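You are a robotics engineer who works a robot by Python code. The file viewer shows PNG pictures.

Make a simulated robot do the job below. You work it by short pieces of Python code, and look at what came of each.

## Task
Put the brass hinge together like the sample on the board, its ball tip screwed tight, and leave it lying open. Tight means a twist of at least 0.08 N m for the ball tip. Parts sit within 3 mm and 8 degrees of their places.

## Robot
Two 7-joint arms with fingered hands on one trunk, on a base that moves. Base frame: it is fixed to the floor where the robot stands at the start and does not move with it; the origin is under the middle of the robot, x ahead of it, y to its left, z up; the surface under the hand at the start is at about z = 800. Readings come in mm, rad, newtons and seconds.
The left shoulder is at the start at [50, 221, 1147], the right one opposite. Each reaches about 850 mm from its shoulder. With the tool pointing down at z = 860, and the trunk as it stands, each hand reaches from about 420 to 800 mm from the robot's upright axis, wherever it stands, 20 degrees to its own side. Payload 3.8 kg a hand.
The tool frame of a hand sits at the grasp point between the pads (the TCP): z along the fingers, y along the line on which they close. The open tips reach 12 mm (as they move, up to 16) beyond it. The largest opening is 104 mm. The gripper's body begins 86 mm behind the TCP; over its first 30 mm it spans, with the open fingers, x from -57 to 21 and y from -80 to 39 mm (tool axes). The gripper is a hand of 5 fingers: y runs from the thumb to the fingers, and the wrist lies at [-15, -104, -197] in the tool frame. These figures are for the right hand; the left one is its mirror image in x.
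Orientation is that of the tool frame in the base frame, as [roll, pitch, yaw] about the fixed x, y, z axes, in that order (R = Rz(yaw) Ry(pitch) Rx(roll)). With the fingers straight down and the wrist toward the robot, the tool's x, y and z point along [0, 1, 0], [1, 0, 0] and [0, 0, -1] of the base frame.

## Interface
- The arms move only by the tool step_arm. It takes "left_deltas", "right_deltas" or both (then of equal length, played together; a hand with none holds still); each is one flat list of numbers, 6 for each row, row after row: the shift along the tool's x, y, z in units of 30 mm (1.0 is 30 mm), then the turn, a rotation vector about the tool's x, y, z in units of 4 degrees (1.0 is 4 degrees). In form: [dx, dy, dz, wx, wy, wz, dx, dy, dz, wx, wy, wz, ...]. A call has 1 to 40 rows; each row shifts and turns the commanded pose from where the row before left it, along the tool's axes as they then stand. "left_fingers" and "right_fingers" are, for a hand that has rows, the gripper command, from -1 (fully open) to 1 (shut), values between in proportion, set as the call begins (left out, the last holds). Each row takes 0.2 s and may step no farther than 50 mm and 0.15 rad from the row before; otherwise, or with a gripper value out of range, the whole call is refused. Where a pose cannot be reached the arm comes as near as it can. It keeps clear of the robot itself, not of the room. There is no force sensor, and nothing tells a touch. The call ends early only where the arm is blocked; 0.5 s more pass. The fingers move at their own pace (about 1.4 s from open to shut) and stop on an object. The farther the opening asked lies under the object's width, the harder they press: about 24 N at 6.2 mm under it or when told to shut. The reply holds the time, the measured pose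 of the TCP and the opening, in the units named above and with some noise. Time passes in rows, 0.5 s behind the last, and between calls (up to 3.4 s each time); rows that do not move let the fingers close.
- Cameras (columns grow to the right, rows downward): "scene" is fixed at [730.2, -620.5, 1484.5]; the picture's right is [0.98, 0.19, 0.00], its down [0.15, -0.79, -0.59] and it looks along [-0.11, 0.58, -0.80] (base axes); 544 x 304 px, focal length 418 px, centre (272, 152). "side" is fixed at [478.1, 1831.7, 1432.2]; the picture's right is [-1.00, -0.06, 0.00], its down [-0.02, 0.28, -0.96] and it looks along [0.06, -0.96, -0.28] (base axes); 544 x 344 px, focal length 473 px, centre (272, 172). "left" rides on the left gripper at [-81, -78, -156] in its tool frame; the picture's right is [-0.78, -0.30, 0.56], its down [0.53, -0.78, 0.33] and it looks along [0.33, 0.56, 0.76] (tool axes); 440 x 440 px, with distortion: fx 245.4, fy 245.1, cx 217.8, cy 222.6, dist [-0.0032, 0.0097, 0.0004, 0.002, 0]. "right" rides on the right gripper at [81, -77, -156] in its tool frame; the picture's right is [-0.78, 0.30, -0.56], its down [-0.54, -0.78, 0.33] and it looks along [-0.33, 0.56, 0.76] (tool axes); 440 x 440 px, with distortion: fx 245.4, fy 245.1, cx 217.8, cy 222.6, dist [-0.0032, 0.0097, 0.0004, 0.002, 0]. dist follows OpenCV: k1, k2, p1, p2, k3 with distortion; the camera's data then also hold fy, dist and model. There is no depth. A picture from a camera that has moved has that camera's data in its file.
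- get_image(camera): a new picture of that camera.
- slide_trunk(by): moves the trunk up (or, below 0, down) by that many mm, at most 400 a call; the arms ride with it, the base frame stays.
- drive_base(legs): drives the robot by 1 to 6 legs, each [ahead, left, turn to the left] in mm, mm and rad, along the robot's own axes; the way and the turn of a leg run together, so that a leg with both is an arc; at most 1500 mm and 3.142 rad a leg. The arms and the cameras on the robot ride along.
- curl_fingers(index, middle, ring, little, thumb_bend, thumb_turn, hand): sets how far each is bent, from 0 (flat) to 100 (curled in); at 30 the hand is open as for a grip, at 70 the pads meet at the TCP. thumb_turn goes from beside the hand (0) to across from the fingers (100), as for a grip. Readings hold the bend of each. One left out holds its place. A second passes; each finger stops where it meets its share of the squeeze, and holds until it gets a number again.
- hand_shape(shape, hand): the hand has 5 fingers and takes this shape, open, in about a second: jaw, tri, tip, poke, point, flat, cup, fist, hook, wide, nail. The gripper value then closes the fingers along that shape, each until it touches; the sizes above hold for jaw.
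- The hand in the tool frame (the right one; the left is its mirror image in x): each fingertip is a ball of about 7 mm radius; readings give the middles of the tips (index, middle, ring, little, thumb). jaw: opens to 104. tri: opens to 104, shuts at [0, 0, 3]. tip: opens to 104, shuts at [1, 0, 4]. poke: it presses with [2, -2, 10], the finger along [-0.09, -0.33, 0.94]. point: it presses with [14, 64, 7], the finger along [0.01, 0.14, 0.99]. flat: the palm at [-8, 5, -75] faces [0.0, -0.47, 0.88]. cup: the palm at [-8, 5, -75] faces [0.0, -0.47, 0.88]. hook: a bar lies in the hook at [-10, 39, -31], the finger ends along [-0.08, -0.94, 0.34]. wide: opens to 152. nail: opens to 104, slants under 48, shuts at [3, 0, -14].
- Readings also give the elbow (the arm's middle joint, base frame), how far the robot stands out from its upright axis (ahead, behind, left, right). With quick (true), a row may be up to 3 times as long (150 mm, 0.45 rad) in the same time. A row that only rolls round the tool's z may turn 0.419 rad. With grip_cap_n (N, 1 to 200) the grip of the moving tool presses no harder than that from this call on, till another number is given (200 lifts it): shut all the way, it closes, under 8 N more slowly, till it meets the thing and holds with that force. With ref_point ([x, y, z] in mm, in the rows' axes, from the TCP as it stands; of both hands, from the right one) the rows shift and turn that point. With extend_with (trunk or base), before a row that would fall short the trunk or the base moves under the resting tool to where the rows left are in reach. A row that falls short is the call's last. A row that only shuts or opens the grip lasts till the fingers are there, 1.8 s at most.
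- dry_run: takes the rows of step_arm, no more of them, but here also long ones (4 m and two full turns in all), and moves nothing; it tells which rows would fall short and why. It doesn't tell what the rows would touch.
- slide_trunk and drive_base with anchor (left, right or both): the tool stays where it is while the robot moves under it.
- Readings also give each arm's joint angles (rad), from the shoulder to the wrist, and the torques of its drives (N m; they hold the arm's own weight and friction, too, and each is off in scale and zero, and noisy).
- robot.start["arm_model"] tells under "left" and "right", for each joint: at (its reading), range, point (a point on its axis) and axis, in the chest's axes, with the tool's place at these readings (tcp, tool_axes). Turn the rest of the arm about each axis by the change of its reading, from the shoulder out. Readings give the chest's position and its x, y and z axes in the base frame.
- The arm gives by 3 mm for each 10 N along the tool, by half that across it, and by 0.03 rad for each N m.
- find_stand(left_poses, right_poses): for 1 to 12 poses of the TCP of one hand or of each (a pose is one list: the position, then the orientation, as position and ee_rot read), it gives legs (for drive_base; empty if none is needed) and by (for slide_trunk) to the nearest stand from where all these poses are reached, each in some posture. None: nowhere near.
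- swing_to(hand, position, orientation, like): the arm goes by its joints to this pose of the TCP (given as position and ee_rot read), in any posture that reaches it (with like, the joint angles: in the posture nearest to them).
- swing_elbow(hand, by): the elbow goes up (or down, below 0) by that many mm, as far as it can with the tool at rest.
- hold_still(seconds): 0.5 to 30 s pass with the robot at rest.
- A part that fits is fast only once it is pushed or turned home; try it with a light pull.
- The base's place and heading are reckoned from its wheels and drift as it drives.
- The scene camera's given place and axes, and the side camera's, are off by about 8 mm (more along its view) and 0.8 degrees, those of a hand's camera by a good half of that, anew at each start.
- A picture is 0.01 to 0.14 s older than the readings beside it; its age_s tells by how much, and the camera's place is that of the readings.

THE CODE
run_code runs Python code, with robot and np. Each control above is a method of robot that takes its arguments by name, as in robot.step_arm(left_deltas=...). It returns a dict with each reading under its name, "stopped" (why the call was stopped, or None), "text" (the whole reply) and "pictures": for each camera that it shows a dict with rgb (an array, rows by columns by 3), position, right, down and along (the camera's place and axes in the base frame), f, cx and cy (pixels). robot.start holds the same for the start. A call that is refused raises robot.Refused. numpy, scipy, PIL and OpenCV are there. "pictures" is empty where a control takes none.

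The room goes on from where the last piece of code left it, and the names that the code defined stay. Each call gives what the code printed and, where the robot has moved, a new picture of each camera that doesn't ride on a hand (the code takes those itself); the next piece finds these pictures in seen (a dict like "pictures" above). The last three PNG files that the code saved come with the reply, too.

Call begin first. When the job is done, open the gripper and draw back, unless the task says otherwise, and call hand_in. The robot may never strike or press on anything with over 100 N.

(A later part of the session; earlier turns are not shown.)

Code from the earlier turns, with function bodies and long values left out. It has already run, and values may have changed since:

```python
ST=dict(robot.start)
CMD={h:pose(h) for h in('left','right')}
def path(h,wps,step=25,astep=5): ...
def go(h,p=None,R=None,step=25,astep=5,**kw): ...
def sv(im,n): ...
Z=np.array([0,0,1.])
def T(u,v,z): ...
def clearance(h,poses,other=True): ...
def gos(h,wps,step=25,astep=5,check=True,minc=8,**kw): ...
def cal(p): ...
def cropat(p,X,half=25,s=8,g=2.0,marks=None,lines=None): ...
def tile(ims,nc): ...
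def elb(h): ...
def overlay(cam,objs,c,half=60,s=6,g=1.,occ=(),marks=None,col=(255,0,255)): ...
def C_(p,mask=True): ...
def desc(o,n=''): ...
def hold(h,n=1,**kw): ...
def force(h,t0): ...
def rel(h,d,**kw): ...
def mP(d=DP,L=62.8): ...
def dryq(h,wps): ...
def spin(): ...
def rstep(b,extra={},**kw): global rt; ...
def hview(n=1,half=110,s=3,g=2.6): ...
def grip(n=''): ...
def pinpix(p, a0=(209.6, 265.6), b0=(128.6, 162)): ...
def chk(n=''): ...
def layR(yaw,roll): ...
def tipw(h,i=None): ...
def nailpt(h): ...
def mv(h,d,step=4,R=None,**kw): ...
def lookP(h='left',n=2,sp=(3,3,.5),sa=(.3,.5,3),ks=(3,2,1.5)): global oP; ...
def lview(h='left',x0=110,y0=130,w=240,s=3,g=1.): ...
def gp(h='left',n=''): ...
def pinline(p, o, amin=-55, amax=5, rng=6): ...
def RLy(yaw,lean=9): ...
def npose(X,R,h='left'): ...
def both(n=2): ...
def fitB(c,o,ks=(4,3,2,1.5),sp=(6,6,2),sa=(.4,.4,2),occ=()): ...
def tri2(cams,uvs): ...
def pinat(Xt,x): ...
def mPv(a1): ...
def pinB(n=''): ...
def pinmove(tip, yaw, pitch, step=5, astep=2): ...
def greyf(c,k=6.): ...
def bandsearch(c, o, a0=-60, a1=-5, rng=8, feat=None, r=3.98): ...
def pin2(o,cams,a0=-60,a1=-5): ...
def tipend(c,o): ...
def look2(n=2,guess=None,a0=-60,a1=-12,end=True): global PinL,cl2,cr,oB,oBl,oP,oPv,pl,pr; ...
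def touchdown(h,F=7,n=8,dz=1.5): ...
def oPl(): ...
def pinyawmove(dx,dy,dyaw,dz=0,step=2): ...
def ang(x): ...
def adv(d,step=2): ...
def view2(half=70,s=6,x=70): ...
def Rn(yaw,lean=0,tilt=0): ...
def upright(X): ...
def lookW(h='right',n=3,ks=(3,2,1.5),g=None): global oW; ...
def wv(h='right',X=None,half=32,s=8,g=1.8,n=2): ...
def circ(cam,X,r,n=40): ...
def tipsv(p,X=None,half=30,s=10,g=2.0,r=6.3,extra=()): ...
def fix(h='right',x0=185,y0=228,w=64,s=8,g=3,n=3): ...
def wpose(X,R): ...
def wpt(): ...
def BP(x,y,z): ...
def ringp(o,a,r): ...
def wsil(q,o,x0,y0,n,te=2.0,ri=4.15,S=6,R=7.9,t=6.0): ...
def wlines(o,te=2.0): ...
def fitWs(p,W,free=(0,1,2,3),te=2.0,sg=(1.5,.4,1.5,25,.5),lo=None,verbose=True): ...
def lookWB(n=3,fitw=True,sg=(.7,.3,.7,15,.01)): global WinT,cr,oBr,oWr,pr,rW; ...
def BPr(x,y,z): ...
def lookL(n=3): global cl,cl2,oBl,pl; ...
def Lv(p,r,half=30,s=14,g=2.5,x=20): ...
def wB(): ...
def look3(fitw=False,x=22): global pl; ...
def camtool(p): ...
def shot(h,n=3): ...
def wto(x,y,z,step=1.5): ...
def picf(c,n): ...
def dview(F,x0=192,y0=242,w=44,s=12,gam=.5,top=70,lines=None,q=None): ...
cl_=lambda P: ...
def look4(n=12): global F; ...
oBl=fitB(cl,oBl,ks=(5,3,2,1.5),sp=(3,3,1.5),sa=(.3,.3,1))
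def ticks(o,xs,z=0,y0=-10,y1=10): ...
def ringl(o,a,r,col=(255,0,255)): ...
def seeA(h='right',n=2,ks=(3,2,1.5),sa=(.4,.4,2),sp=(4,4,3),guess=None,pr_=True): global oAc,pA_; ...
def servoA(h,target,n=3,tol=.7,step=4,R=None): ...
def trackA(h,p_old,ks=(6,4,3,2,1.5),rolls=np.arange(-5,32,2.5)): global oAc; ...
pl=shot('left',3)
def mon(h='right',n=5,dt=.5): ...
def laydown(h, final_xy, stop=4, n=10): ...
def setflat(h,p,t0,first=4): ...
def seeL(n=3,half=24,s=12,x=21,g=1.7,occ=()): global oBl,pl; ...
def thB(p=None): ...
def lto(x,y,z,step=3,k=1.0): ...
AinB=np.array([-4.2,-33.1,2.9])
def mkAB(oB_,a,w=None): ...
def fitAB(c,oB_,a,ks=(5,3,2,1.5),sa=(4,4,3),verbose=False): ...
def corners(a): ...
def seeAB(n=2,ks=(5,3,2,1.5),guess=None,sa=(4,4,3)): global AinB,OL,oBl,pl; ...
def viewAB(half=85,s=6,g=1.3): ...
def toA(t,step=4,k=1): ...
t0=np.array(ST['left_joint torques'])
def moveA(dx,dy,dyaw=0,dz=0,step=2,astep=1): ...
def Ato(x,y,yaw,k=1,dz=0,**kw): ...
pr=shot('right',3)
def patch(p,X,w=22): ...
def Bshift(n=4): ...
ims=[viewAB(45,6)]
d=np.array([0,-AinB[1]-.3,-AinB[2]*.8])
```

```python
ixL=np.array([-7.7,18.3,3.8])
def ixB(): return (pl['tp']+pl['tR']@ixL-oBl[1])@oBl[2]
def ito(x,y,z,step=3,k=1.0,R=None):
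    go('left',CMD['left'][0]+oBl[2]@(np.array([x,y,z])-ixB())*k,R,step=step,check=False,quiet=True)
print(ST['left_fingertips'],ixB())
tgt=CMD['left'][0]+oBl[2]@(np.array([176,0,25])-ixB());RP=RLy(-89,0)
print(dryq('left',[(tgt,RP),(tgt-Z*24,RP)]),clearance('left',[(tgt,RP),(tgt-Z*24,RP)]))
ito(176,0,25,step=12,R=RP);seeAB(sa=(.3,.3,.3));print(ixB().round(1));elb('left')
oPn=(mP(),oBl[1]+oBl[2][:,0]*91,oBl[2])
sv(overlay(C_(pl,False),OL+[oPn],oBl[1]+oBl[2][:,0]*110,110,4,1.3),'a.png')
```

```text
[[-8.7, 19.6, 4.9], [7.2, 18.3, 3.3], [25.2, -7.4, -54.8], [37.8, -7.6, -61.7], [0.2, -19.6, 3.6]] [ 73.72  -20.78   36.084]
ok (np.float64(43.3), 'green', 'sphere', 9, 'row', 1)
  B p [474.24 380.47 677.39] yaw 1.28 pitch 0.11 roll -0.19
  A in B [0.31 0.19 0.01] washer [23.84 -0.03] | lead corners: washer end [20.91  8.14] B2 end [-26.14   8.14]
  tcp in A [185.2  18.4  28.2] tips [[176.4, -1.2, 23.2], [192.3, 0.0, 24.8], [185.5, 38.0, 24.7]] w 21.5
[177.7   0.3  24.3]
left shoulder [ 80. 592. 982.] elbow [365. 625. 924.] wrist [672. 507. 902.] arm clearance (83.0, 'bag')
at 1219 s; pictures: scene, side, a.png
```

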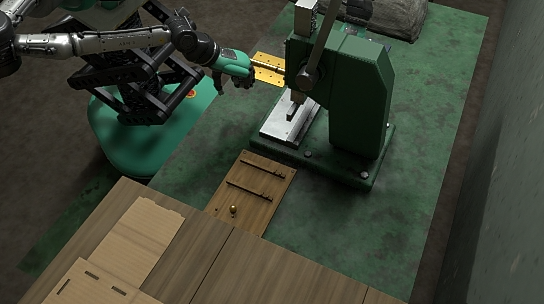

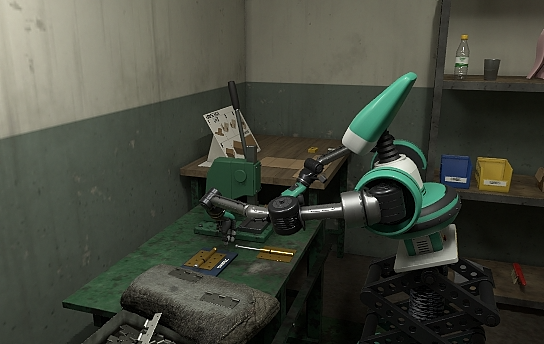

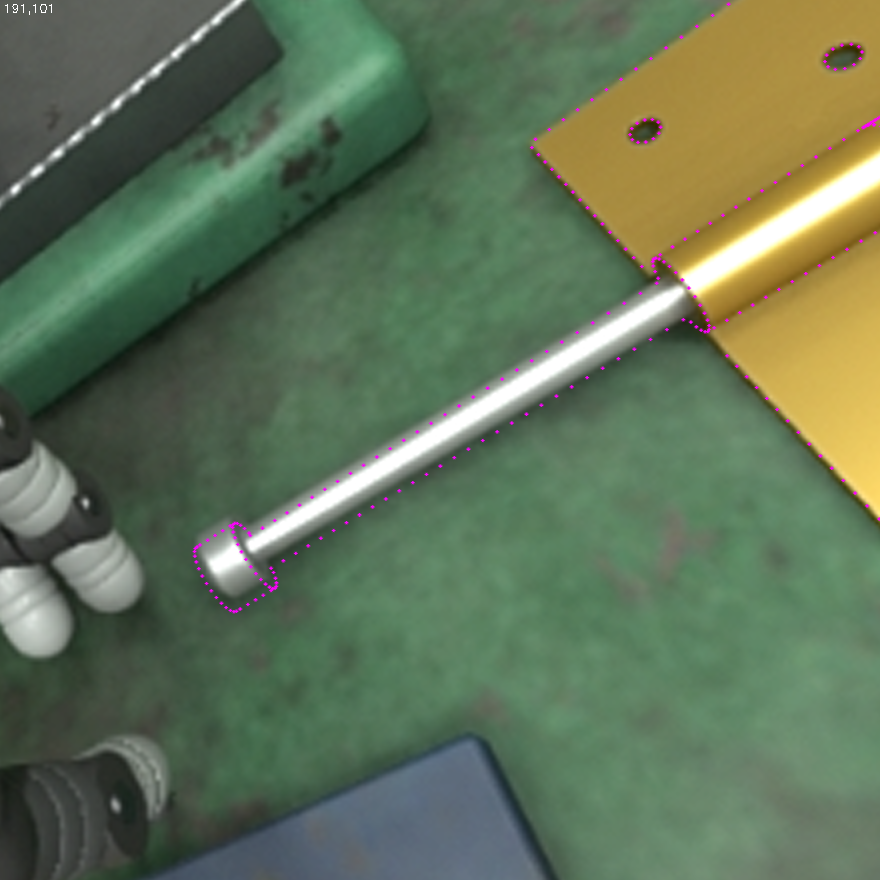

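```python
ito(175,-1,6,step=4);seeAB(sa=(.3,.3,.3));print(ixB().round(1));t0=np.array(ST['left_joint torques'])
ito(173,-1,1.8,step=2);seeAB(sa=(.3,.3,.3));print(ixB().round(1),force('left',t0).round(1))
pr0=shot('right',4);g0=pr0['rgb'].astype(np.float32).mean(2)
def pushview(half=100,s=3):
    x=min(91,ixB()[0]-7-72.5);o=(mP(),oBl[1]+oBl[2][:,0]*x,oBl[2]);return overlay(C_(pl,False),OL+[o],oBl[1]+oBl[2][:,0]*(ixB()[0]-45),half,s,1.3)
ims=[pushview()]
for x in (167,162):
    ito(x,-1,1.8,step=1.5);seeAB(sa=(.5,.5,.5));Bshift();print(ixB().round(1),force('left',t0).round(1));ims.append(pushview())
sv(tile(ims,3),'a.png')
```

```text
B p [474.95 379.77 677.39] yaw 1.35 pitch 0.17 roll -0.22
  A in B [0.24 0.23 0.01] washer [23.81  0.1 ] | lead corners: washer end [20.84  8.18] B2 end [-26.21   8.17]
  tcp in A [183.4  16.   10. ] tips [[174.4, -3.4, 5.0], [190.4, -2.3, 6.5], [183.8, 35.7, 6.6]] w 21.5
[175.7  -1.9   6.1]
  B p [473.98 379.11 677.97] yaw 1.36 pitch 0.14 roll -0.31
  A in B [0.2  0.2  0.01] washer [23.8   0.15] | lead corners: washer end [20.8   8.16] B2 end [-26.25   8.15]
  tcp in A [181.   17.8   5. ] tips [[172.0, -1.6, 0.0], [187.9, -0.6, 1.5], [181.4, 37.4, 1.6]] w 21.5
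[173.2  -0.1   1.1] [-0.1  0.   0.2]
  B p [472.75 379.59 676.62] yaw 1.04 pitch -0.01 roll -0.25
  A in B [-0.4   0.18  0.23] washer [23.81  0.72] | lead corners: washer end [20.17  8.21] B2 end [-26.88   8.02]
  tcp in A [176.9  17.3   5.4] tips [[167.4, -0.8, 2.0], [183.9, -1.0, 1.9], [177.2, 36.9, 1.9]] w 21.6
  B shift at B2 end, at plate corner [[-2.03, 0.36], [-1.82, -0.23]]
[168.6  -0.    1.5] [1.5 0.3 0.9]
  B p [471.68 380.65 677.74] yaw 0.99 pitch 0.01 roll -0.16
  A in B [-0.    0.13  0.29] washer [23.66  0.11] | lead corners: washer end [20.56  8.18] B2 end [-26.49   7.94]
  tcp in A [170.4  16.8   6.8] tips [[161.2, -2.8, 3.0], [177.5, -1.5, 3.3], [170.8, 36.5, 3.4]] w 22.3
  B shift at B2 end, at plate corner [[-4.54, 0.55], [-8.0, 0.43]]
[162.6  -0.4   2.9] [ 0.8 -0.3 -1.3]
at 1227 s; pictures: scene, side, a.png
```

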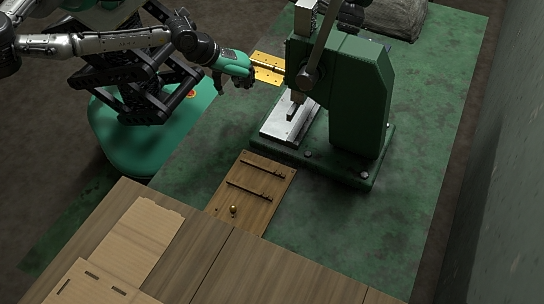

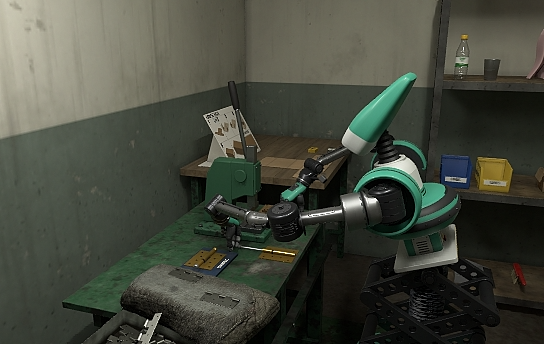

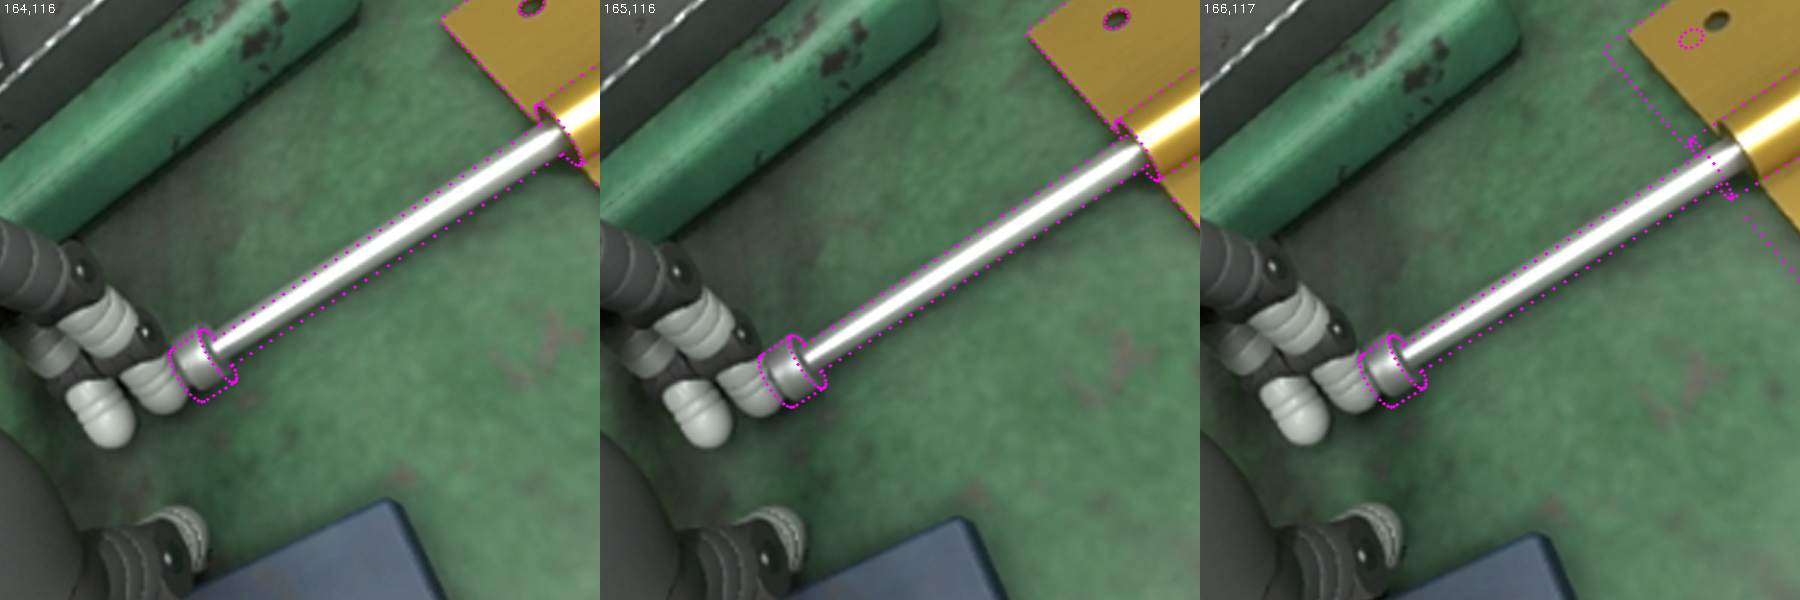

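```python
oBl=(oBl[0],oBl[1]-oBl[2][:,0]*7,oBl[2]);seeAB(ks=(8,5,3,2,1.5),sa=(.5,.5,.5));print(ixB().round(1))
ims=[pushview()]
ito(ixB()[0]+5,-1,3,step=2);rel('left',[0,0,28],step=6,quiet=True)
go('left',oBl[1]+oBl[2]@np.array([104,-76,25.]),RLy(-89,0),step=14,quiet=True,check=False) if False else None
go('left',oBl[1]+oBl[2]@np.array([104,-20,32.]),RLy(-89,0),step=14,quiet=True,check=False)
seeAB(n=4,sa=(.5,.5,.5));elb('left')
ims.append(cropat(pl,oBl[1]+oBl[2][:,0]*23,20,15,1.6))
ims.append(overlay(C_(pl,False),OL,oBl[1]+oBl[2][:,0]*23,20,15,1.6))
sv(tile(ims,3),'a.png')
```

```text
B p [465.48 381.5  678.77] yaw 0.33 pitch -0.08 roll -0.13
  A in B [-0.17 -0.07  0.77] washer [23.41  1.47] | lead corners: washer end [20.32  8.16] B2 end [-26.72   7.53]
  tcp in A [176.7  16.5   6.2] tips [[167.5, -3.2, 2.3], [183.8, -1.9, 2.7], [177.0, 36.1, 2.7]] w 22.3
[168.8   0.4   2.2]
  B p [466.65 380.54 676.82] yaw 0.17 pitch 0.08 roll -0.07
  A in B [-0.32 -0.26  1.05] washer [23.49  0.82] | lead corners: washer end [20.13  8.06] B2 end [-26.91   7.2 ]
  tcp in A [104.3 -18.6  34.7] tips [[94.9, -38.1, 30.9], [111.2, -36.9, 31.2], [104.6, 1.1, 31.2]] w 22.3
left shoulder [ 81. 591. 982.] elbow [348. 696. 916.] wrist [585. 468. 909.] arm clearance (70.2, 'bag')
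at 1232 s; pictures: scene, side, a.png
```

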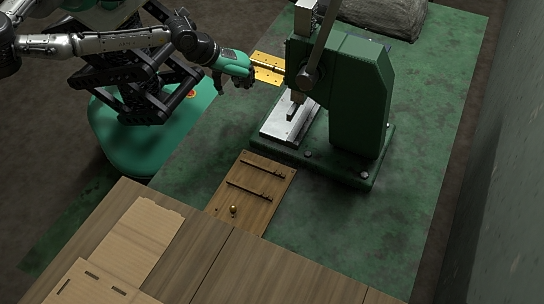

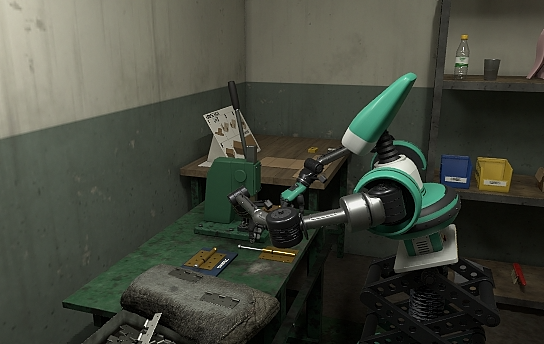

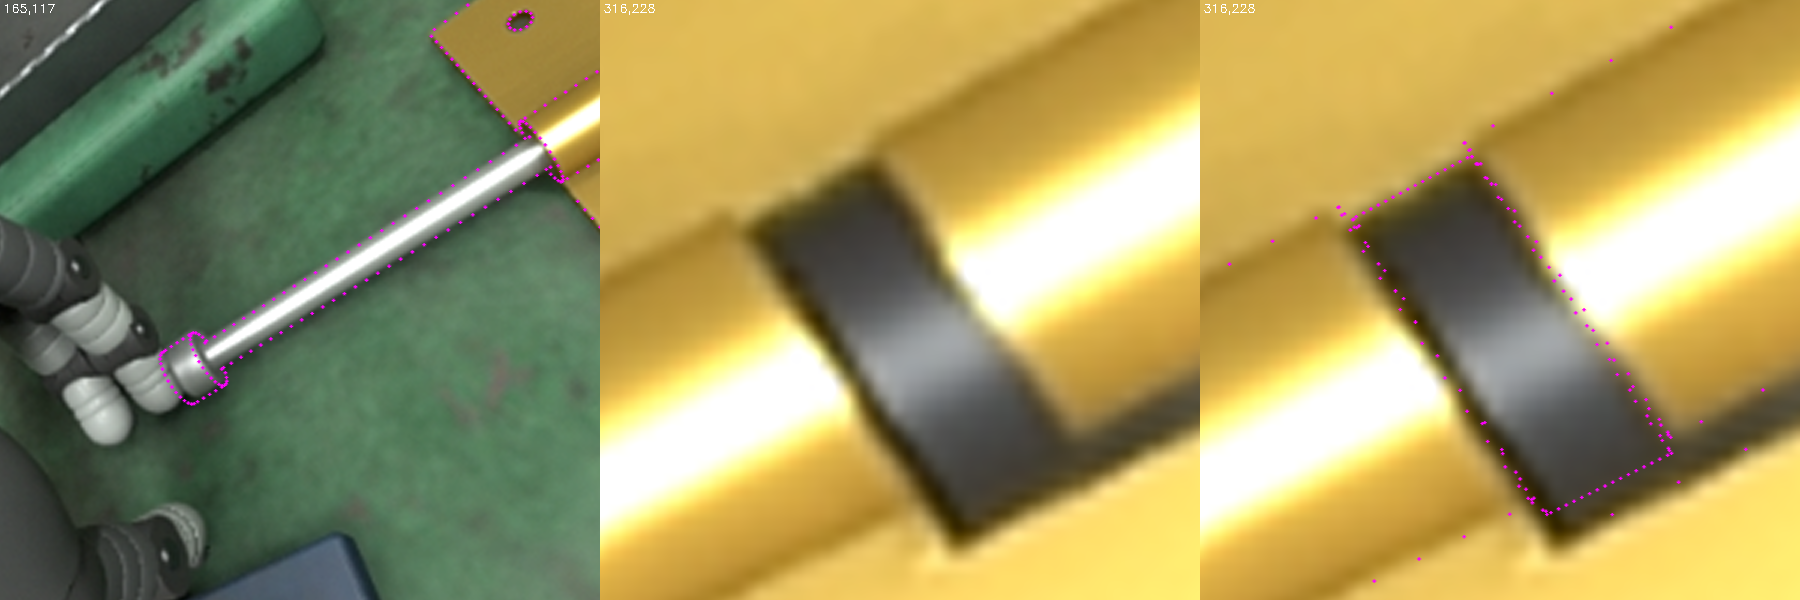

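```python
ito(176,-1,28,step=14);seeAB(sa=(.3,.3,.3));ito(174.5,-1,5,step=4);seeAB(sa=(.3,.3,.3));print(ixB().round(1))
hold('right',1,fingers=0.42,grip_cap_n=200,quiet=True);hold('right',2,quiet=True);print(ST['right_width'],ST['right_fingertips'])
tpR=np.array([0,-.7,3.4]);RW=Rn(90.3,28)
def rpose(X,R): return (np.array(X)-R@tpR,R)
oBr=oBl
way=[rpose(T(470,300,735),Rn(70,15)),rpose(BPr(22,0,32),RW)]
print(dryq('right',way+[rpose(BPr(23.5,0,3),RW)]),clearance('right',path('right',way+[rpose(BPr(23.5,0,3),RW)])))
gos('right',way,step=14,astep=4,quiet=True);elb('right')
def seeABr(n=3,ks=(5,3,2,1.5),sa=(.4,.4,.4)):
    global pr,oBr,OR
    pr=shot('right',n);c=C_(pr,True);OR,a,w=fitAB(c,oBr,AinB,ks=ks,sa=sa);oBr=OR[0]
    T_=pr['tp']+pr['tips']@pr['tR'].T
    desc(oBr,'  B(r)');print('  A in B',a.round(2),'washer',w.round(2),'pinch in B',rB().round(1),'tips',((T_[[0,4]]-oBr[1])@oBr[2]).round(1).tolist(),'w',ST['right_width'])
def rB(): return (pr['tp']+pr['tR']@tpR-oBr[1])@oBr[2]
def rto(x,y,z,step=3,k=1): mv('right',oBr[2]@(np.array([x,y,z])-rB())*k,step=step)
def viewR(half=80,s=5,g=1.5,x=10): return overlay(C_(pr,False),OR,BPr(x,0,0),half,s,g)
seeABr(ks=(8,5,3,2,1.5));pl=shot('left',2)
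sv(tile([viewR(),cropat(pl,BPr(23,0,10),80,5,1.3)],2),'a.png')
```

```text
B p [467.36 380.73 676.5 ] yaw 0.15 pitch 0.06 roll -0.15
  A in B [-0.41 -0.29  1.04] washer [23.79  0.62] | lead corners: washer end [20.04  8.04] B2 end [-27.     7.18]
  tcp in A [184.4  12.8  32.4] tips [[175.0, -6.8, 28.6], [191.4, -5.5, 28.9], [184.8, 32.4, 28.9]] w 22.3
  B p [466.49 380.15 677.53] yaw 0.24 pitch 0.12 roll -0.23
  A in B [-0.5  -0.31  1.03] washer [23.81  1.04] | lead corners: washer end [19.96  8.01] B2 end [-27.09   7.17]
  tcp in A [183.5  14.2   9.2] tips [[174.2, -5.4, 5.4], [190.5, -4.2, 5.7], [183.9, 33.8, 5.7]] w 22.3
[175.1  -1.2   5.3]
28.9 [[-0.4, 21.9, 4.1], [-7.2, -3.9, -47.1], [-25.0, -7.2, -56.3], [-36.1, -8.6, -62.2], [-0.3, -23.0, 3.6]]
ok (np.float64(39.6), 'green', 'sphere', 9, 'row', 12)
right shoulder [ 80. 149. 983.] elbow [ 316.  -18. 1033.] wrist [406. 268. 898.] arm clearance (134.0, 'phead')
  B(r) p [465.72 378.55 677.55] yaw 0.41 pitch -0.03 roll 0.14
  A in B [-0.27 -0.16  0.75] washer [23.68  0.62] pinch in B [19.3 -5.4 36.7] tips [[20.0, 17.2, 36.4], [19.8, -27.7, 36.5]] w 28.7
at 1242 s; pictures: scene, side, a.png
```

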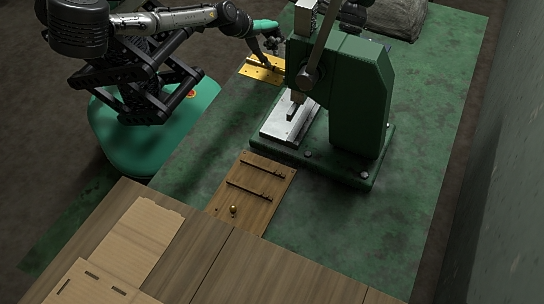

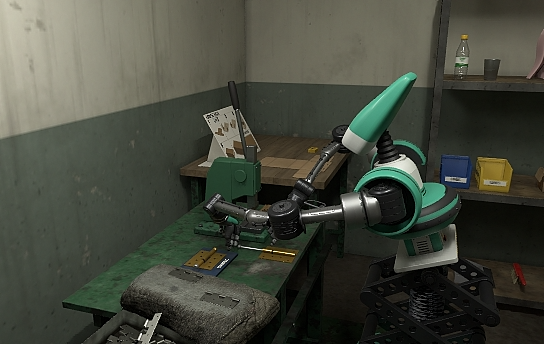

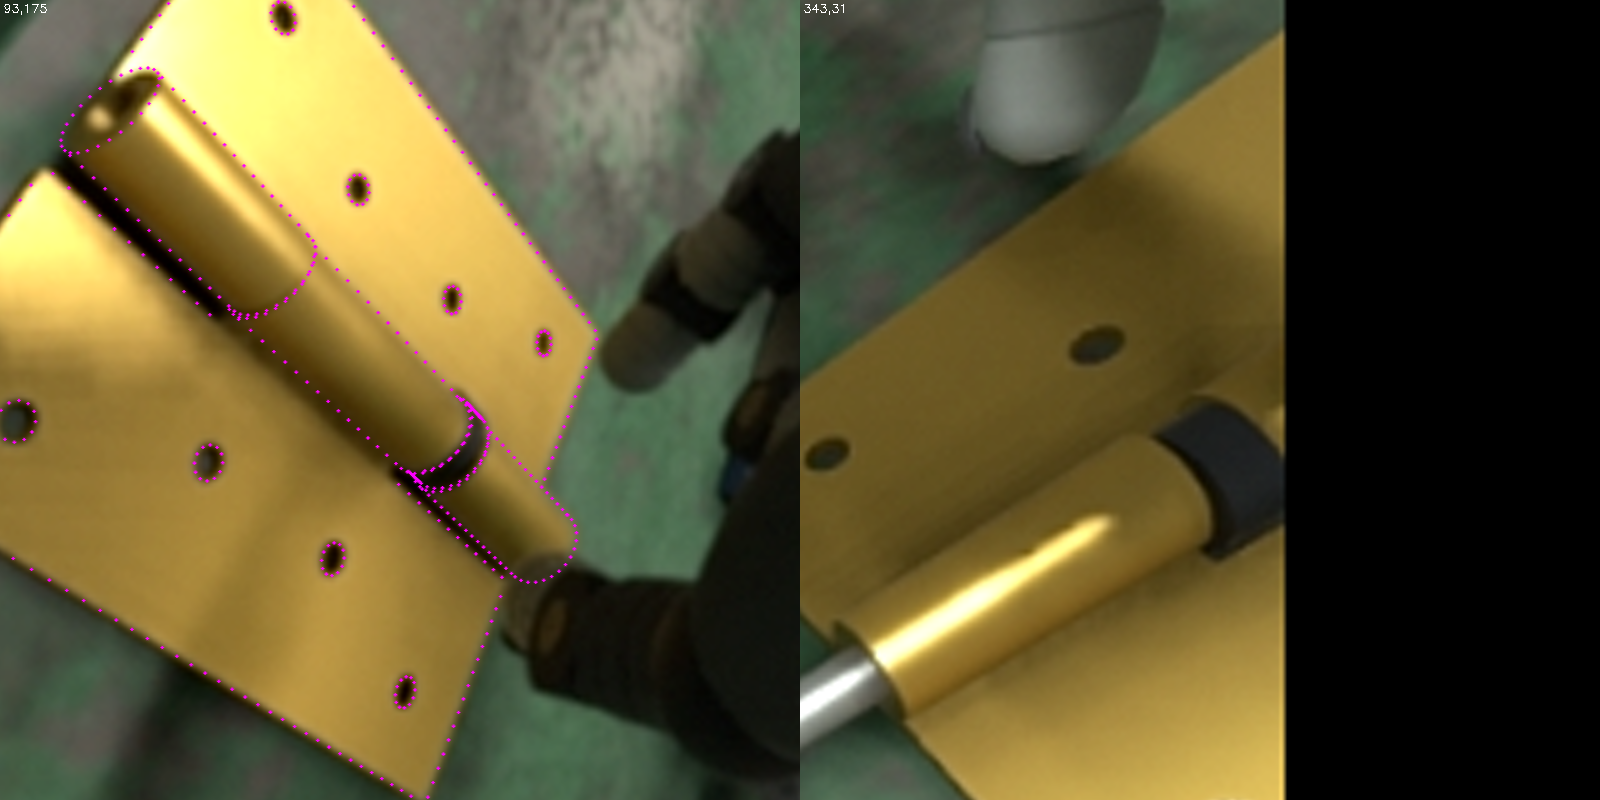

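```python
rto(23.5,0,14,step=5);seeABr();t0r=np.array(ST['right_joint torques'])
rto(23.5,0,5.5,step=3);seeABr();print(force('right',t0r).round(1))
rto(23.5,0,3.8,step=2,k=.8);seeABr();print(force('right',t0r).round(1))
pl=shot('left',2)
sv(tile([viewR(50,8,2,20),cropat(pl,BPr(30,0,0),50,8,1.6)],2),'a.png')
```

```text
B(r) p [467.39 379.03 676.75] yaw 0.56 pitch -0.11 roll 0.23
  A in B [-0.25 -0.21  0.69] washer [23.72  0.6 ] pinch in B [24.3 -0.7 15. ] tips [[24.9, 21.9, 14.6], [24.6, -23.0, 14.8]] w 28.7
  B(r) p [465.35 378.4  677.01] yaw 0.61 pitch -0.16 roll 0.20
  A in B [-0.28 -0.19  0.69] washer [23.71  0.45] pinch in B [23.1  1.   5.1] tips [[23.8, 23.6, 4.8], [23.5, -21.3, 5.0]] w 28.7
[ 0.1 -0.1  0. ]
  B(r) p [466.61 378.22 677.96] yaw 0.56 pitch -0.04 roll 0.28
  A in B [-0.31 -0.19  0.69] washer [23.74  0.59] pinch in B [24.  -0.   4.7] tips [[24.7, 22.6, 4.4], [24.3, -22.3, 4.6]] w 28.7
[-0.2 -0.5  0.7]
at 1247 s; pictures: scene, side, a.png
```

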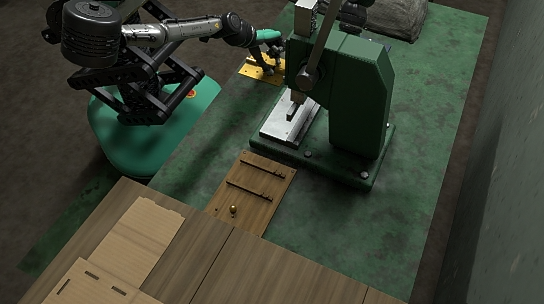

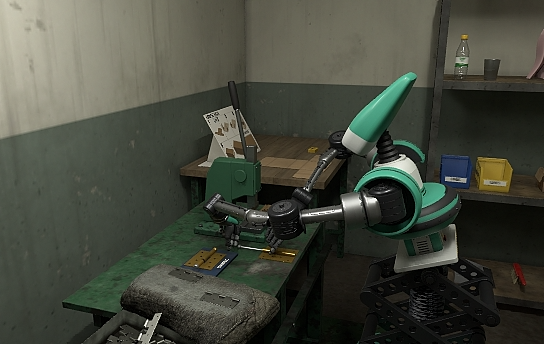

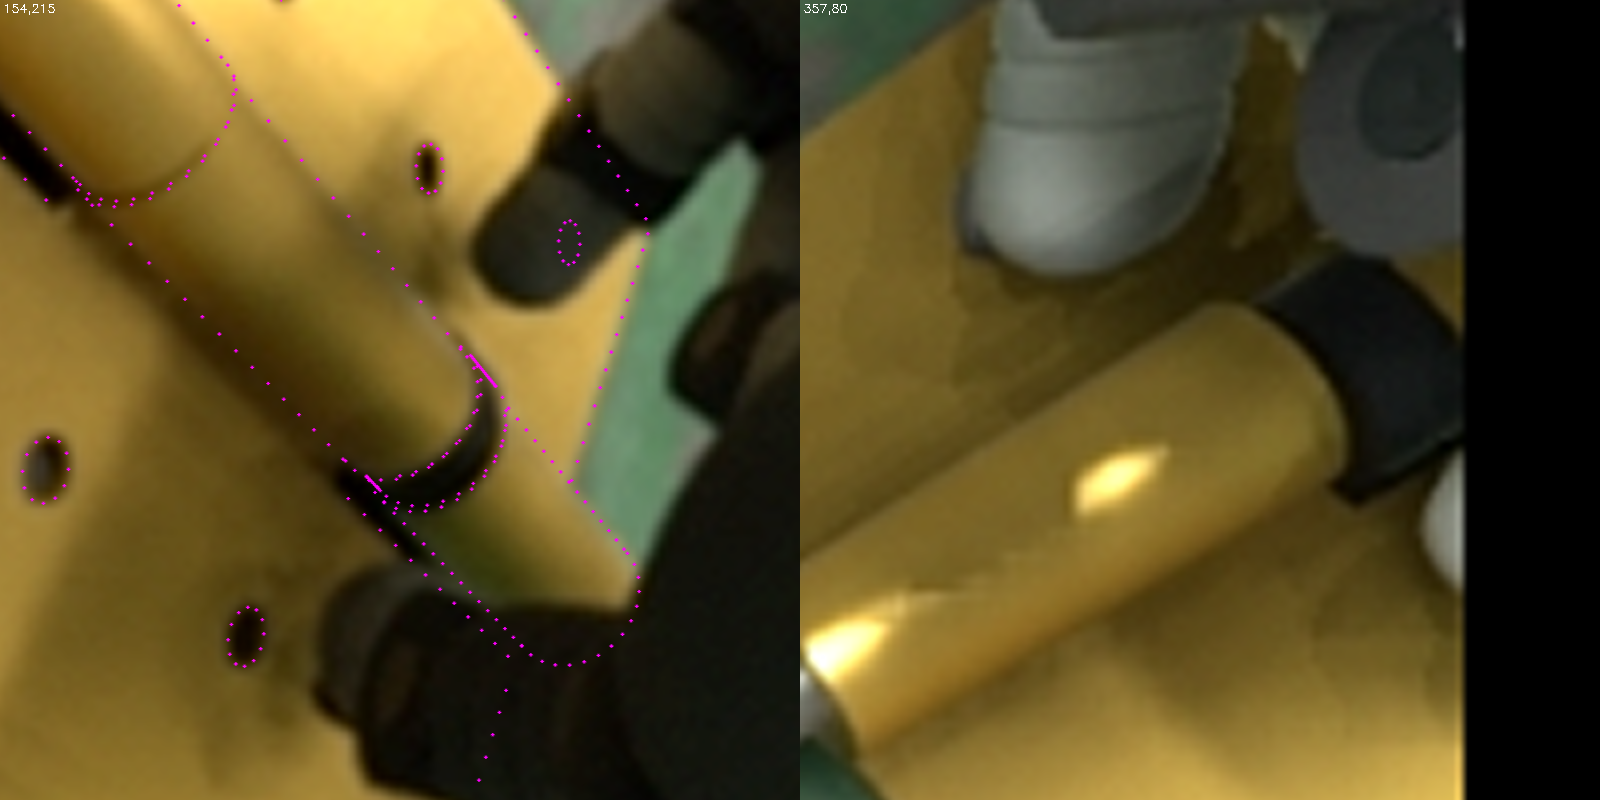

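```python
def tipsInL(x=30,half=60,s=7):
    global pl
    seeAB(sa=(.3,.3,.3))
    T_=pr['tp']+pr['tips']@pr['tR'].T;Tb=(T_-oBr[1])@oBr[2];Tl=oBl[1]+Tb@oBl[2].T;q=cal(pl)
    return cropat(pl,oBl[1]+oBl[2]@np.array([x+12,-5,0]),half,s,1.6,lines=[circ(q,Tl[i],6.5) for i in(0,4)]+[ringl(oBl,26.75,7.95),ringl(oBl,20.5,7.95)])
sv(tile([tipsInL(),tipsv(pr,half=60,s=7,g=2.5)],2),'a.png')
```

```text
B p [466.55 380.1  677.44] yaw 0.29 pitch 0.24 roll -0.25
  A in B [-0.55 -0.26  1.03] washer [23.81  1.22] | lead corners: washer end [19.91  8.06] B2 end [-27.14   7.21]
  tcp in A [183.6  14.1   8.9] tips [[174.2, -5.5, 5.1], [190.5, -4.3, 5.4], [184.0, 33.7, 5.5]] w 22.3
at 1248 s; pictures: scene, side, a.png
```

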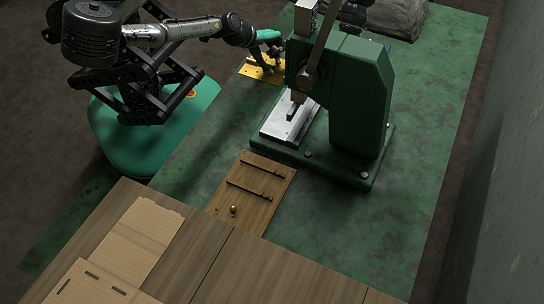

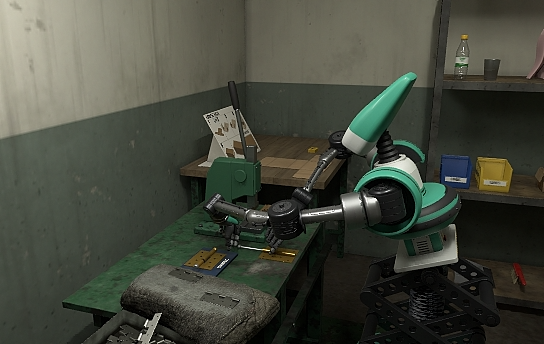

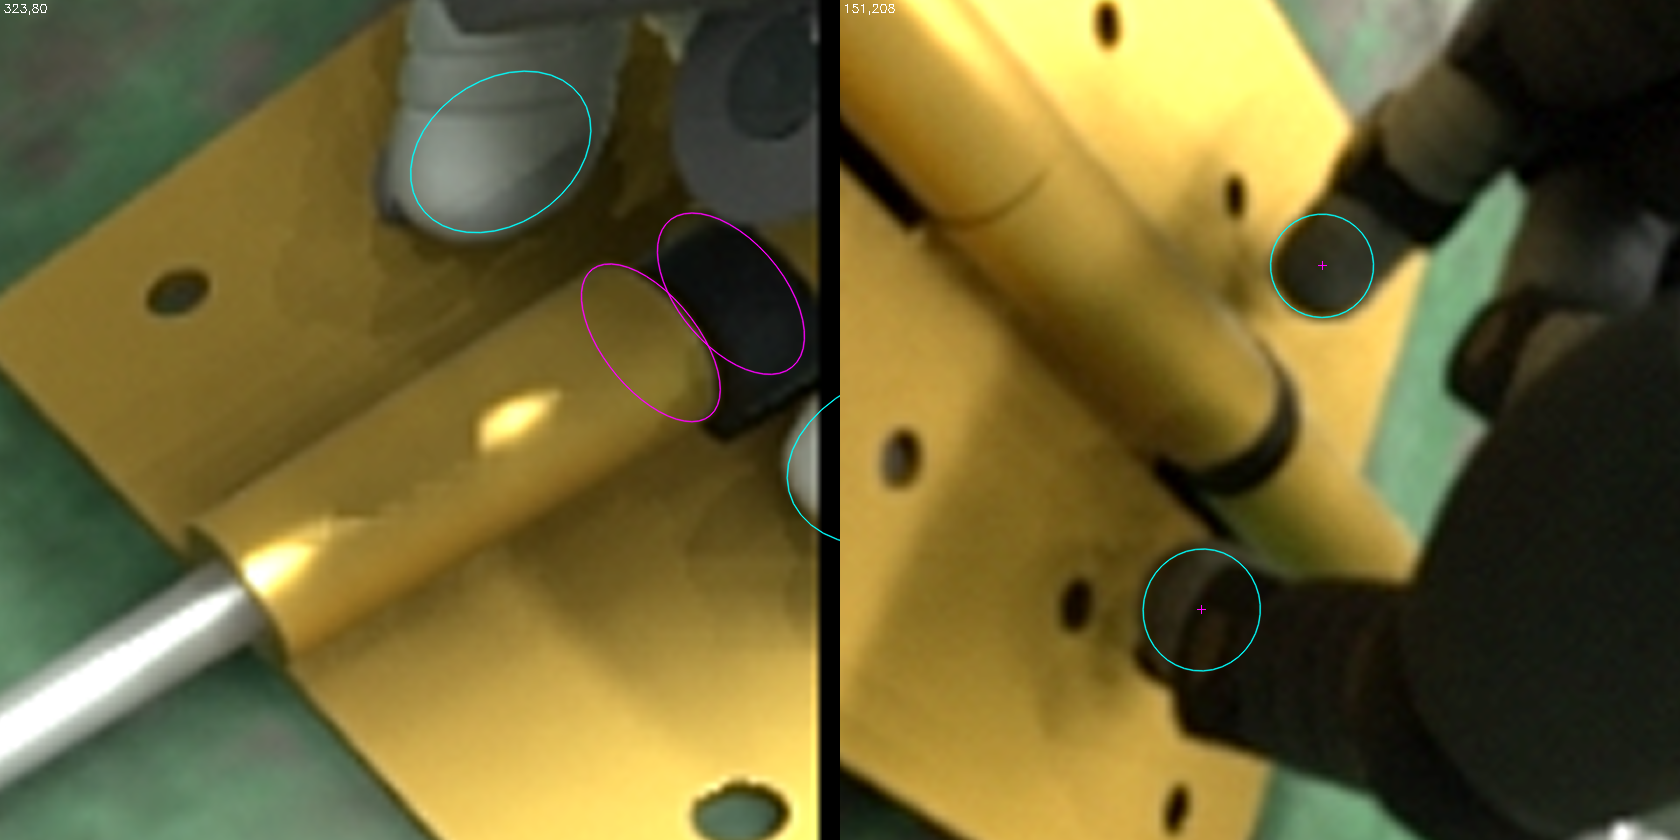

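```python
rto(23.6,0,3.6,step=2,k=.9)
hold('right',1,fingers=1,grip_cap_n=5,quiet=True);hold('right',3,quiet=True);hold('right',2,fingers=1,grip_cap_n=8,quiet=True);seeABr();print(force('right',t0r).round(1))
ims=[tipsInL(half=50,s=6)];print(ixB().round(1));t0=np.array(ST['left_joint torques'])
ito(171,-1,1.8,step=2);seeAB(sa=(.3,.3,.3));print(ixB().round(1),force('left',t0).round(1))
ito(165,-1,1.8,step=1.5);seeAB(sa=(.3,.3,.3));print(ixB().round(1),force('left',t0).round(1));ims.append(pushview());seeABr();ims.append(viewR(50,6,2,20))
sv(tile(ims,3),'a.png')
```

```text
B(r) p [466.36 377.2  676.87] yaw 0.49 pitch -0.15 roll 0.20
  A in B [-0.25 -0.12  0.73] washer [23.65  0.26] pinch in B [23.2  0.2  3.9] tips [[22.6, 12.3, 2.8], [22.4, -11.6, 5.0]] w 13.1
[ 0.8 -1.   1.2]
  B p [466.52 380.04 677.44] yaw 0.35 pitch 0.30 roll -0.29
  A in B [-0.57 -0.29  1.04] washer [23.8   0.74] | lead corners: washer end [19.89  8.04] B2 end [-27.16   7.18]
  tcp in A [183.6  13.9   8.8] tips [[174.2, -5.7, 5.0], [190.5, -4.5, 5.3], [184.1, 33.5, 5.4]] w 22.3
[175.1  -1.4   4.9]
  B p [467.31 380.5  677.56] yaw 0.45 pitch 0.30 roll -0.31
  A in B [-0.6  -0.28  1.01] washer [23.78  0.12] | lead corners: washer end [19.86  8.03] B2 end [-27.18   7.2 ]
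  tcp in A [179.1  14.2   5.6] tips [[169.7, -5.3, 1.7], [186.0, -4.2, 2.0], [179.6, 33.8, 2.1]] w 22.3
[170.6  -1.2   1.6] [-0.   0.2 -0.1]
  B p [466.83 378.66 676.83] yaw 0.37 pitch 0.35 roll -0.28
  A in B [-0.56 -0.3   1.  ] washer [23.76  0.73] | lead corners: washer end [19.89  8.  ] B2 end [-27.15   7.18]
  tcp in A [173.1  14.8   5.1] tips [[163.7, -4.8, 1.3], [180.0, -3.6, 1.5], [173.6, 34.4, 1.6]] w 22.3
[164.6  -0.8   1.2] [ 0.1 -0.3 -1. ]
  B(r) p [466.32 377.15 676.88] yaw 0.50 pitch -0.20 roll 0.17
  A in B [-0.25 -0.09  0.73] washer [23.65  0.09] pinch in B [23.2  0.2  3.9] tips [[22.7, 12.3, 2.9], [22.4, -11.6, 5.0]] w 13.2
at 1256 s; pictures: scene, side, a.png
```

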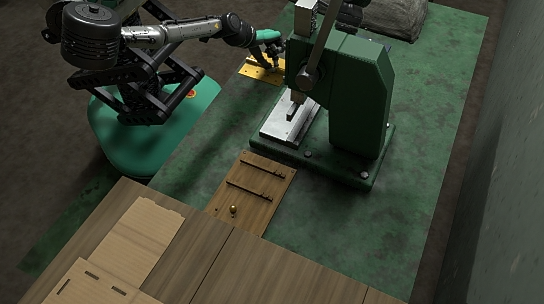

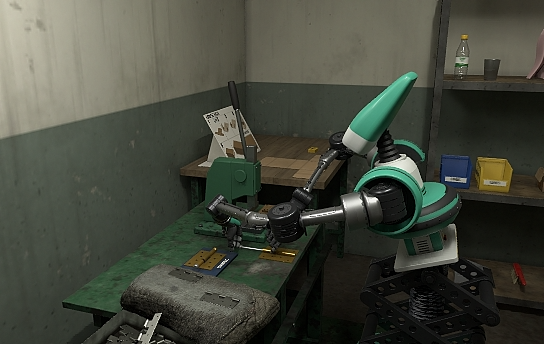

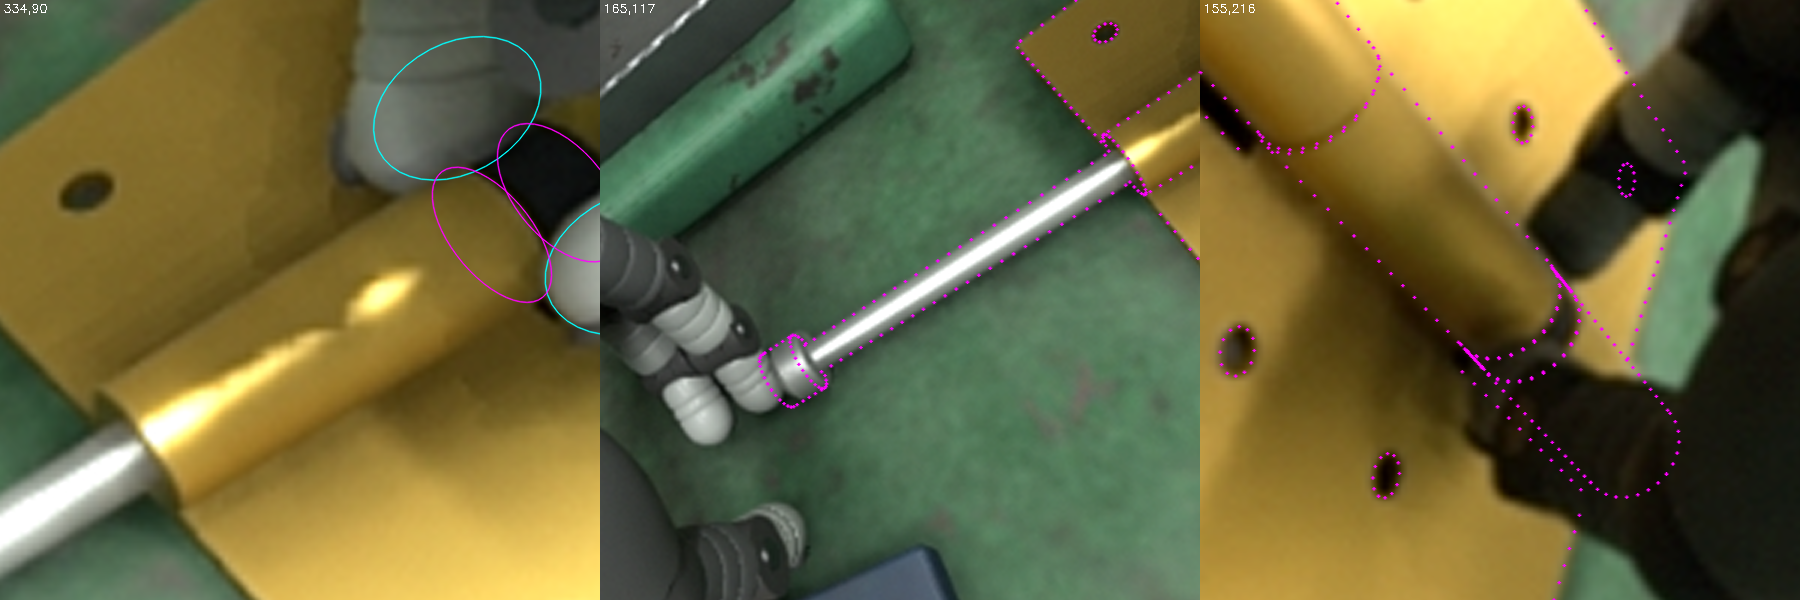

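```python
ims=[]
for x in (160,154,146):
    xb=ixB()[0];ito(x,-.5,1.8,step=1.5);seeAB(sa=(.4,.4,.4));f=force('left',t0);print(ixB().round(1),f.round(1));ims.append(pushview())
    if f[0]>4 or ixB()[0]>x+2.5: print('resists');break
seeABr()
sv(tile(ims,3),'a.png')
```

```text
B p [465.85 380.06 676.67] yaw 0.63 pitch 0.39 roll -0.41
  A in B [-0.58 -0.39  0.8 ] washer [23.85  0.15] | lead corners: washer end [19.91  7.84] B2 end [-27.14   7.18]
  tcp in A [168.2  14.8   5.4] tips [[158.8, -4.7, 1.5], [175.1, -3.5, 1.8], [168.7, 34.5, 2.0]] w 22.3
[159.6  -1.4   1.4] [-0.1 -0.3 -0.8]
  B p [466.05 378.77 677.01] yaw 0.81 pitch 0.42 roll -0.51
  A in B [-0.56 -0.55  0.72] washer [23.8   1.18] | lead corners: washer end [19.94  7.66] B2 end [-27.11   7.07]
  tcp in A [162.6  15.4   5.9] tips [[153.2, -4.1, 2.1], [169.5, -3.0, 2.3], [163.0, 35.0, 2.6]] w 22.3
[154.   -1.4   2. ] [-0.4 -0.3 -1.2]
  B p [465.96 379.85 676.35] yaw 0.73 pitch 0.41 roll -0.52
  A in B [-0.53 -0.53  0.69] washer [23.77  0.84] | lead corners: washer end [19.97  7.67] B2 end [-27.07   7.1 ]
  tcp in A [155.6  16.4   6.2] tips [[146.2, -3.1, 2.3], [162.5, -1.9, 2.6], [156.0, 36.1, 2.9]] w 22.3
[147.1  -0.5   2.2] [-0.3 -0.5 -1.3]
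  B(r) p [464.91 379.19 677.9 ] yaw 0.77 pitch -0.11 roll 0.25
  A in B [-0.24 -0.27  0.51] washer [23.71 -0.43] pinch in B [23.8 -0.1  4.8] tips [[22.8, 10.7, 5.2], [22.9, -10.8, 6.0]] w 13.1
at 1262 s; pictures: scene, side, a.png
```

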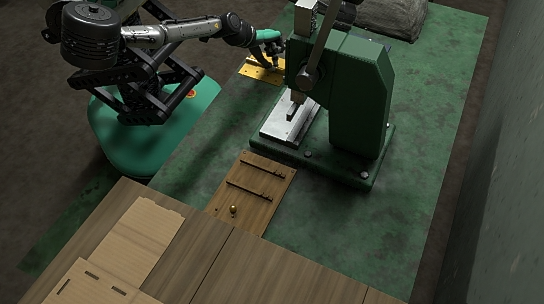

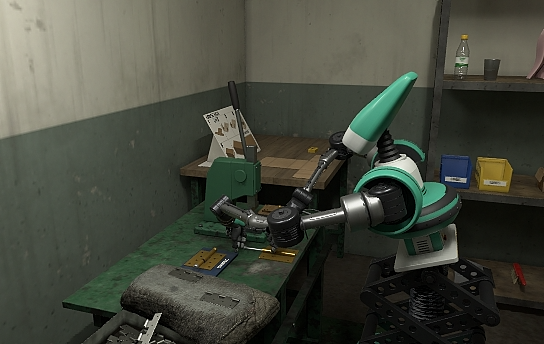

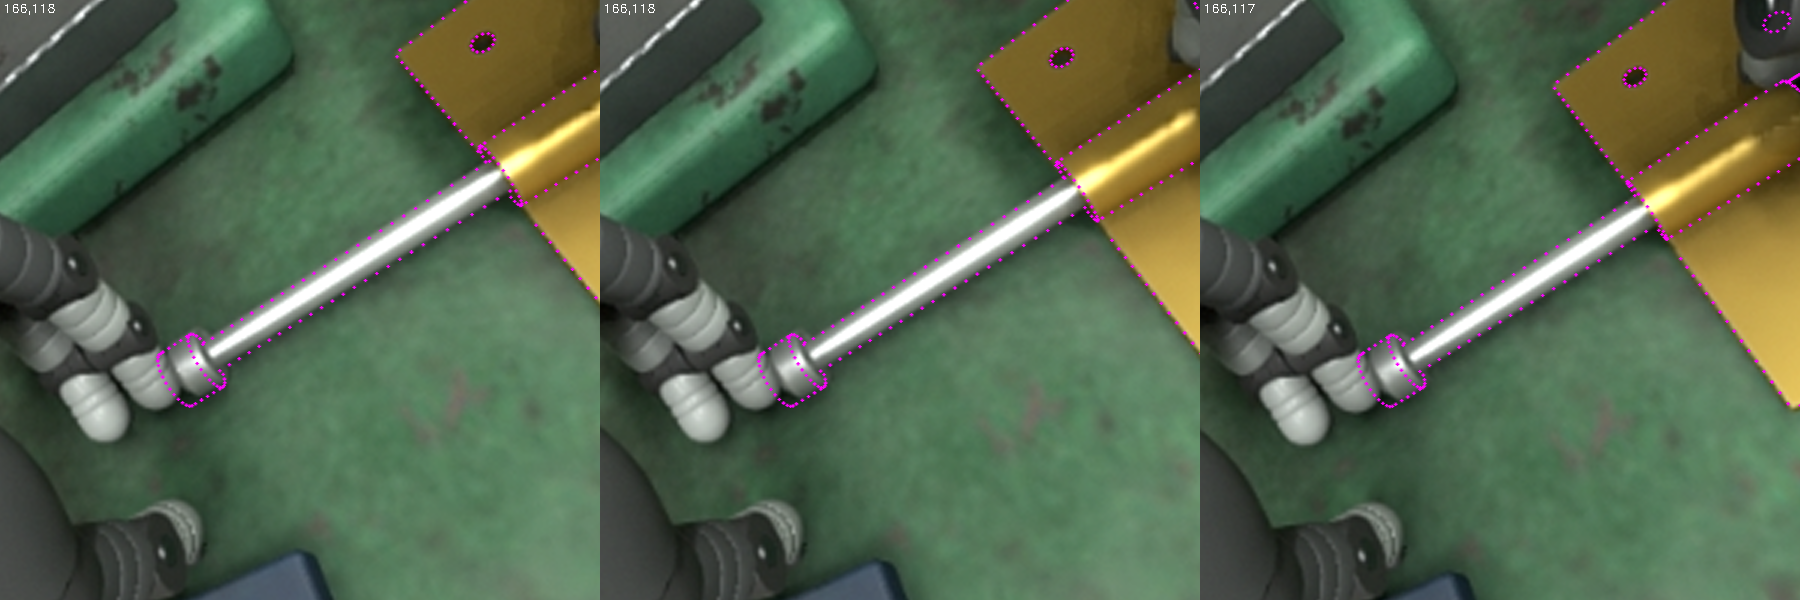

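```python
ims=[]
for x,st in ((132,3),(120,3),(114,1.5),(108,1.5)):
    tg=CMD['left'][0]+oBl[2]@(np.array([x,-.3,1.8])-ixB());cl_r=clearance('left',[(tg,CMD['left'][1])])
    ito(x,-.3,1.8,step=st);seeAB(sa=(.4,.4,.4));f=force('left',t0);print(ixB().round(1),f.round(1),cl_r[:2]);ims.append(pushview(78,3))
    if f[0]>4 or ixB()[0]>x+2.5: print('resists');break
seeABr()
sv(tile(ims,4),'a.png')
```

```text
B p [466.49 380.84 675.82] yaw 0.73 pitch 0.29 roll -0.50
  A in B [-0.5  -0.55  0.66] washer [23.79  0.87] | lead corners: washer end [20.01  7.63] B2 end [-27.04   7.09]
  tcp in A [140.4  17.4   6.2] tips [[131.1, -2.1, 2.4], [147.4, -0.9, 2.6], [140.8, 37.1, 2.9]] w 22.3
[132.    0.3   2.3] [-0.5 -0.8 -1.7] (np.float64(44.6), 'green')
  B p [467.02 381.46 676.97] yaw 0.66 pitch 0.26 roll -0.43
  A in B [-0.42 -0.58  0.58] washer [23.81  0.71] | lead corners: washer end [20.1   7.58] B2 end [-26.94   7.1 ]
  tcp in A [128.5  16.8   5.6] tips [[119.2, -2.8, 1.7], [135.5, -1.6, 2.0], [128.9, 36.4, 2.2]] w 22.3
[120.2  -0.8   1.6] [-0.6 -0.6 -2. ] (np.float64(44.1), 'green')
  B p [467.16 381.43 676.72] yaw 0.61 pitch 0.28 roll -0.37
  A in B [-0.38 -0.55  0.54] washer [23.74  0.82] | lead corners: washer end [20.15  7.59] B2 end [-26.9    7.15]
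  tcp in A [122.3  17.3   6. ] tips [[113.0, -2.3, 2.2], [129.3, -1.0, 2.5], [122.6, 36.9, 2.6]] w 22.3
[114.   -0.4   2.1] [-0.6 -0.7 -1.8] (np.float64(44.2), 'green')
  B p [466.39 380.21 677.39] yaw 0.69 pitch 0.20 roll -0.37
  A in B [-0.41 -0.38  0.49] washer [23.74  0.21] | lead corners: washer end [20.12  7.74] B2 end [-26.93   7.34]
  tcp in A [117.   17.6   5.9] tips [[107.7, -2.0, 2.0], [124.0, -0.7, 2.3], [117.3, 37.2, 2.5]] w 22.3
[108.7  -0.    1.9] [-0.5 -1.  -1.9] (np.float64(43.9), 'green')
  B(r) p [464.82 379.4  677.85] yaw 0.96 pitch -0.07 roll 0.33
  A in B [-0.18 -0.24  0.31] washer [23.7  -0.24] pinch in B [23.6 -0.3  5.2] tips [[22.6, 11.6, 5.3], [22.9, -9.4, 6.7]] w 12.4
at 1270 s; pictures: scene, side, a.png
```

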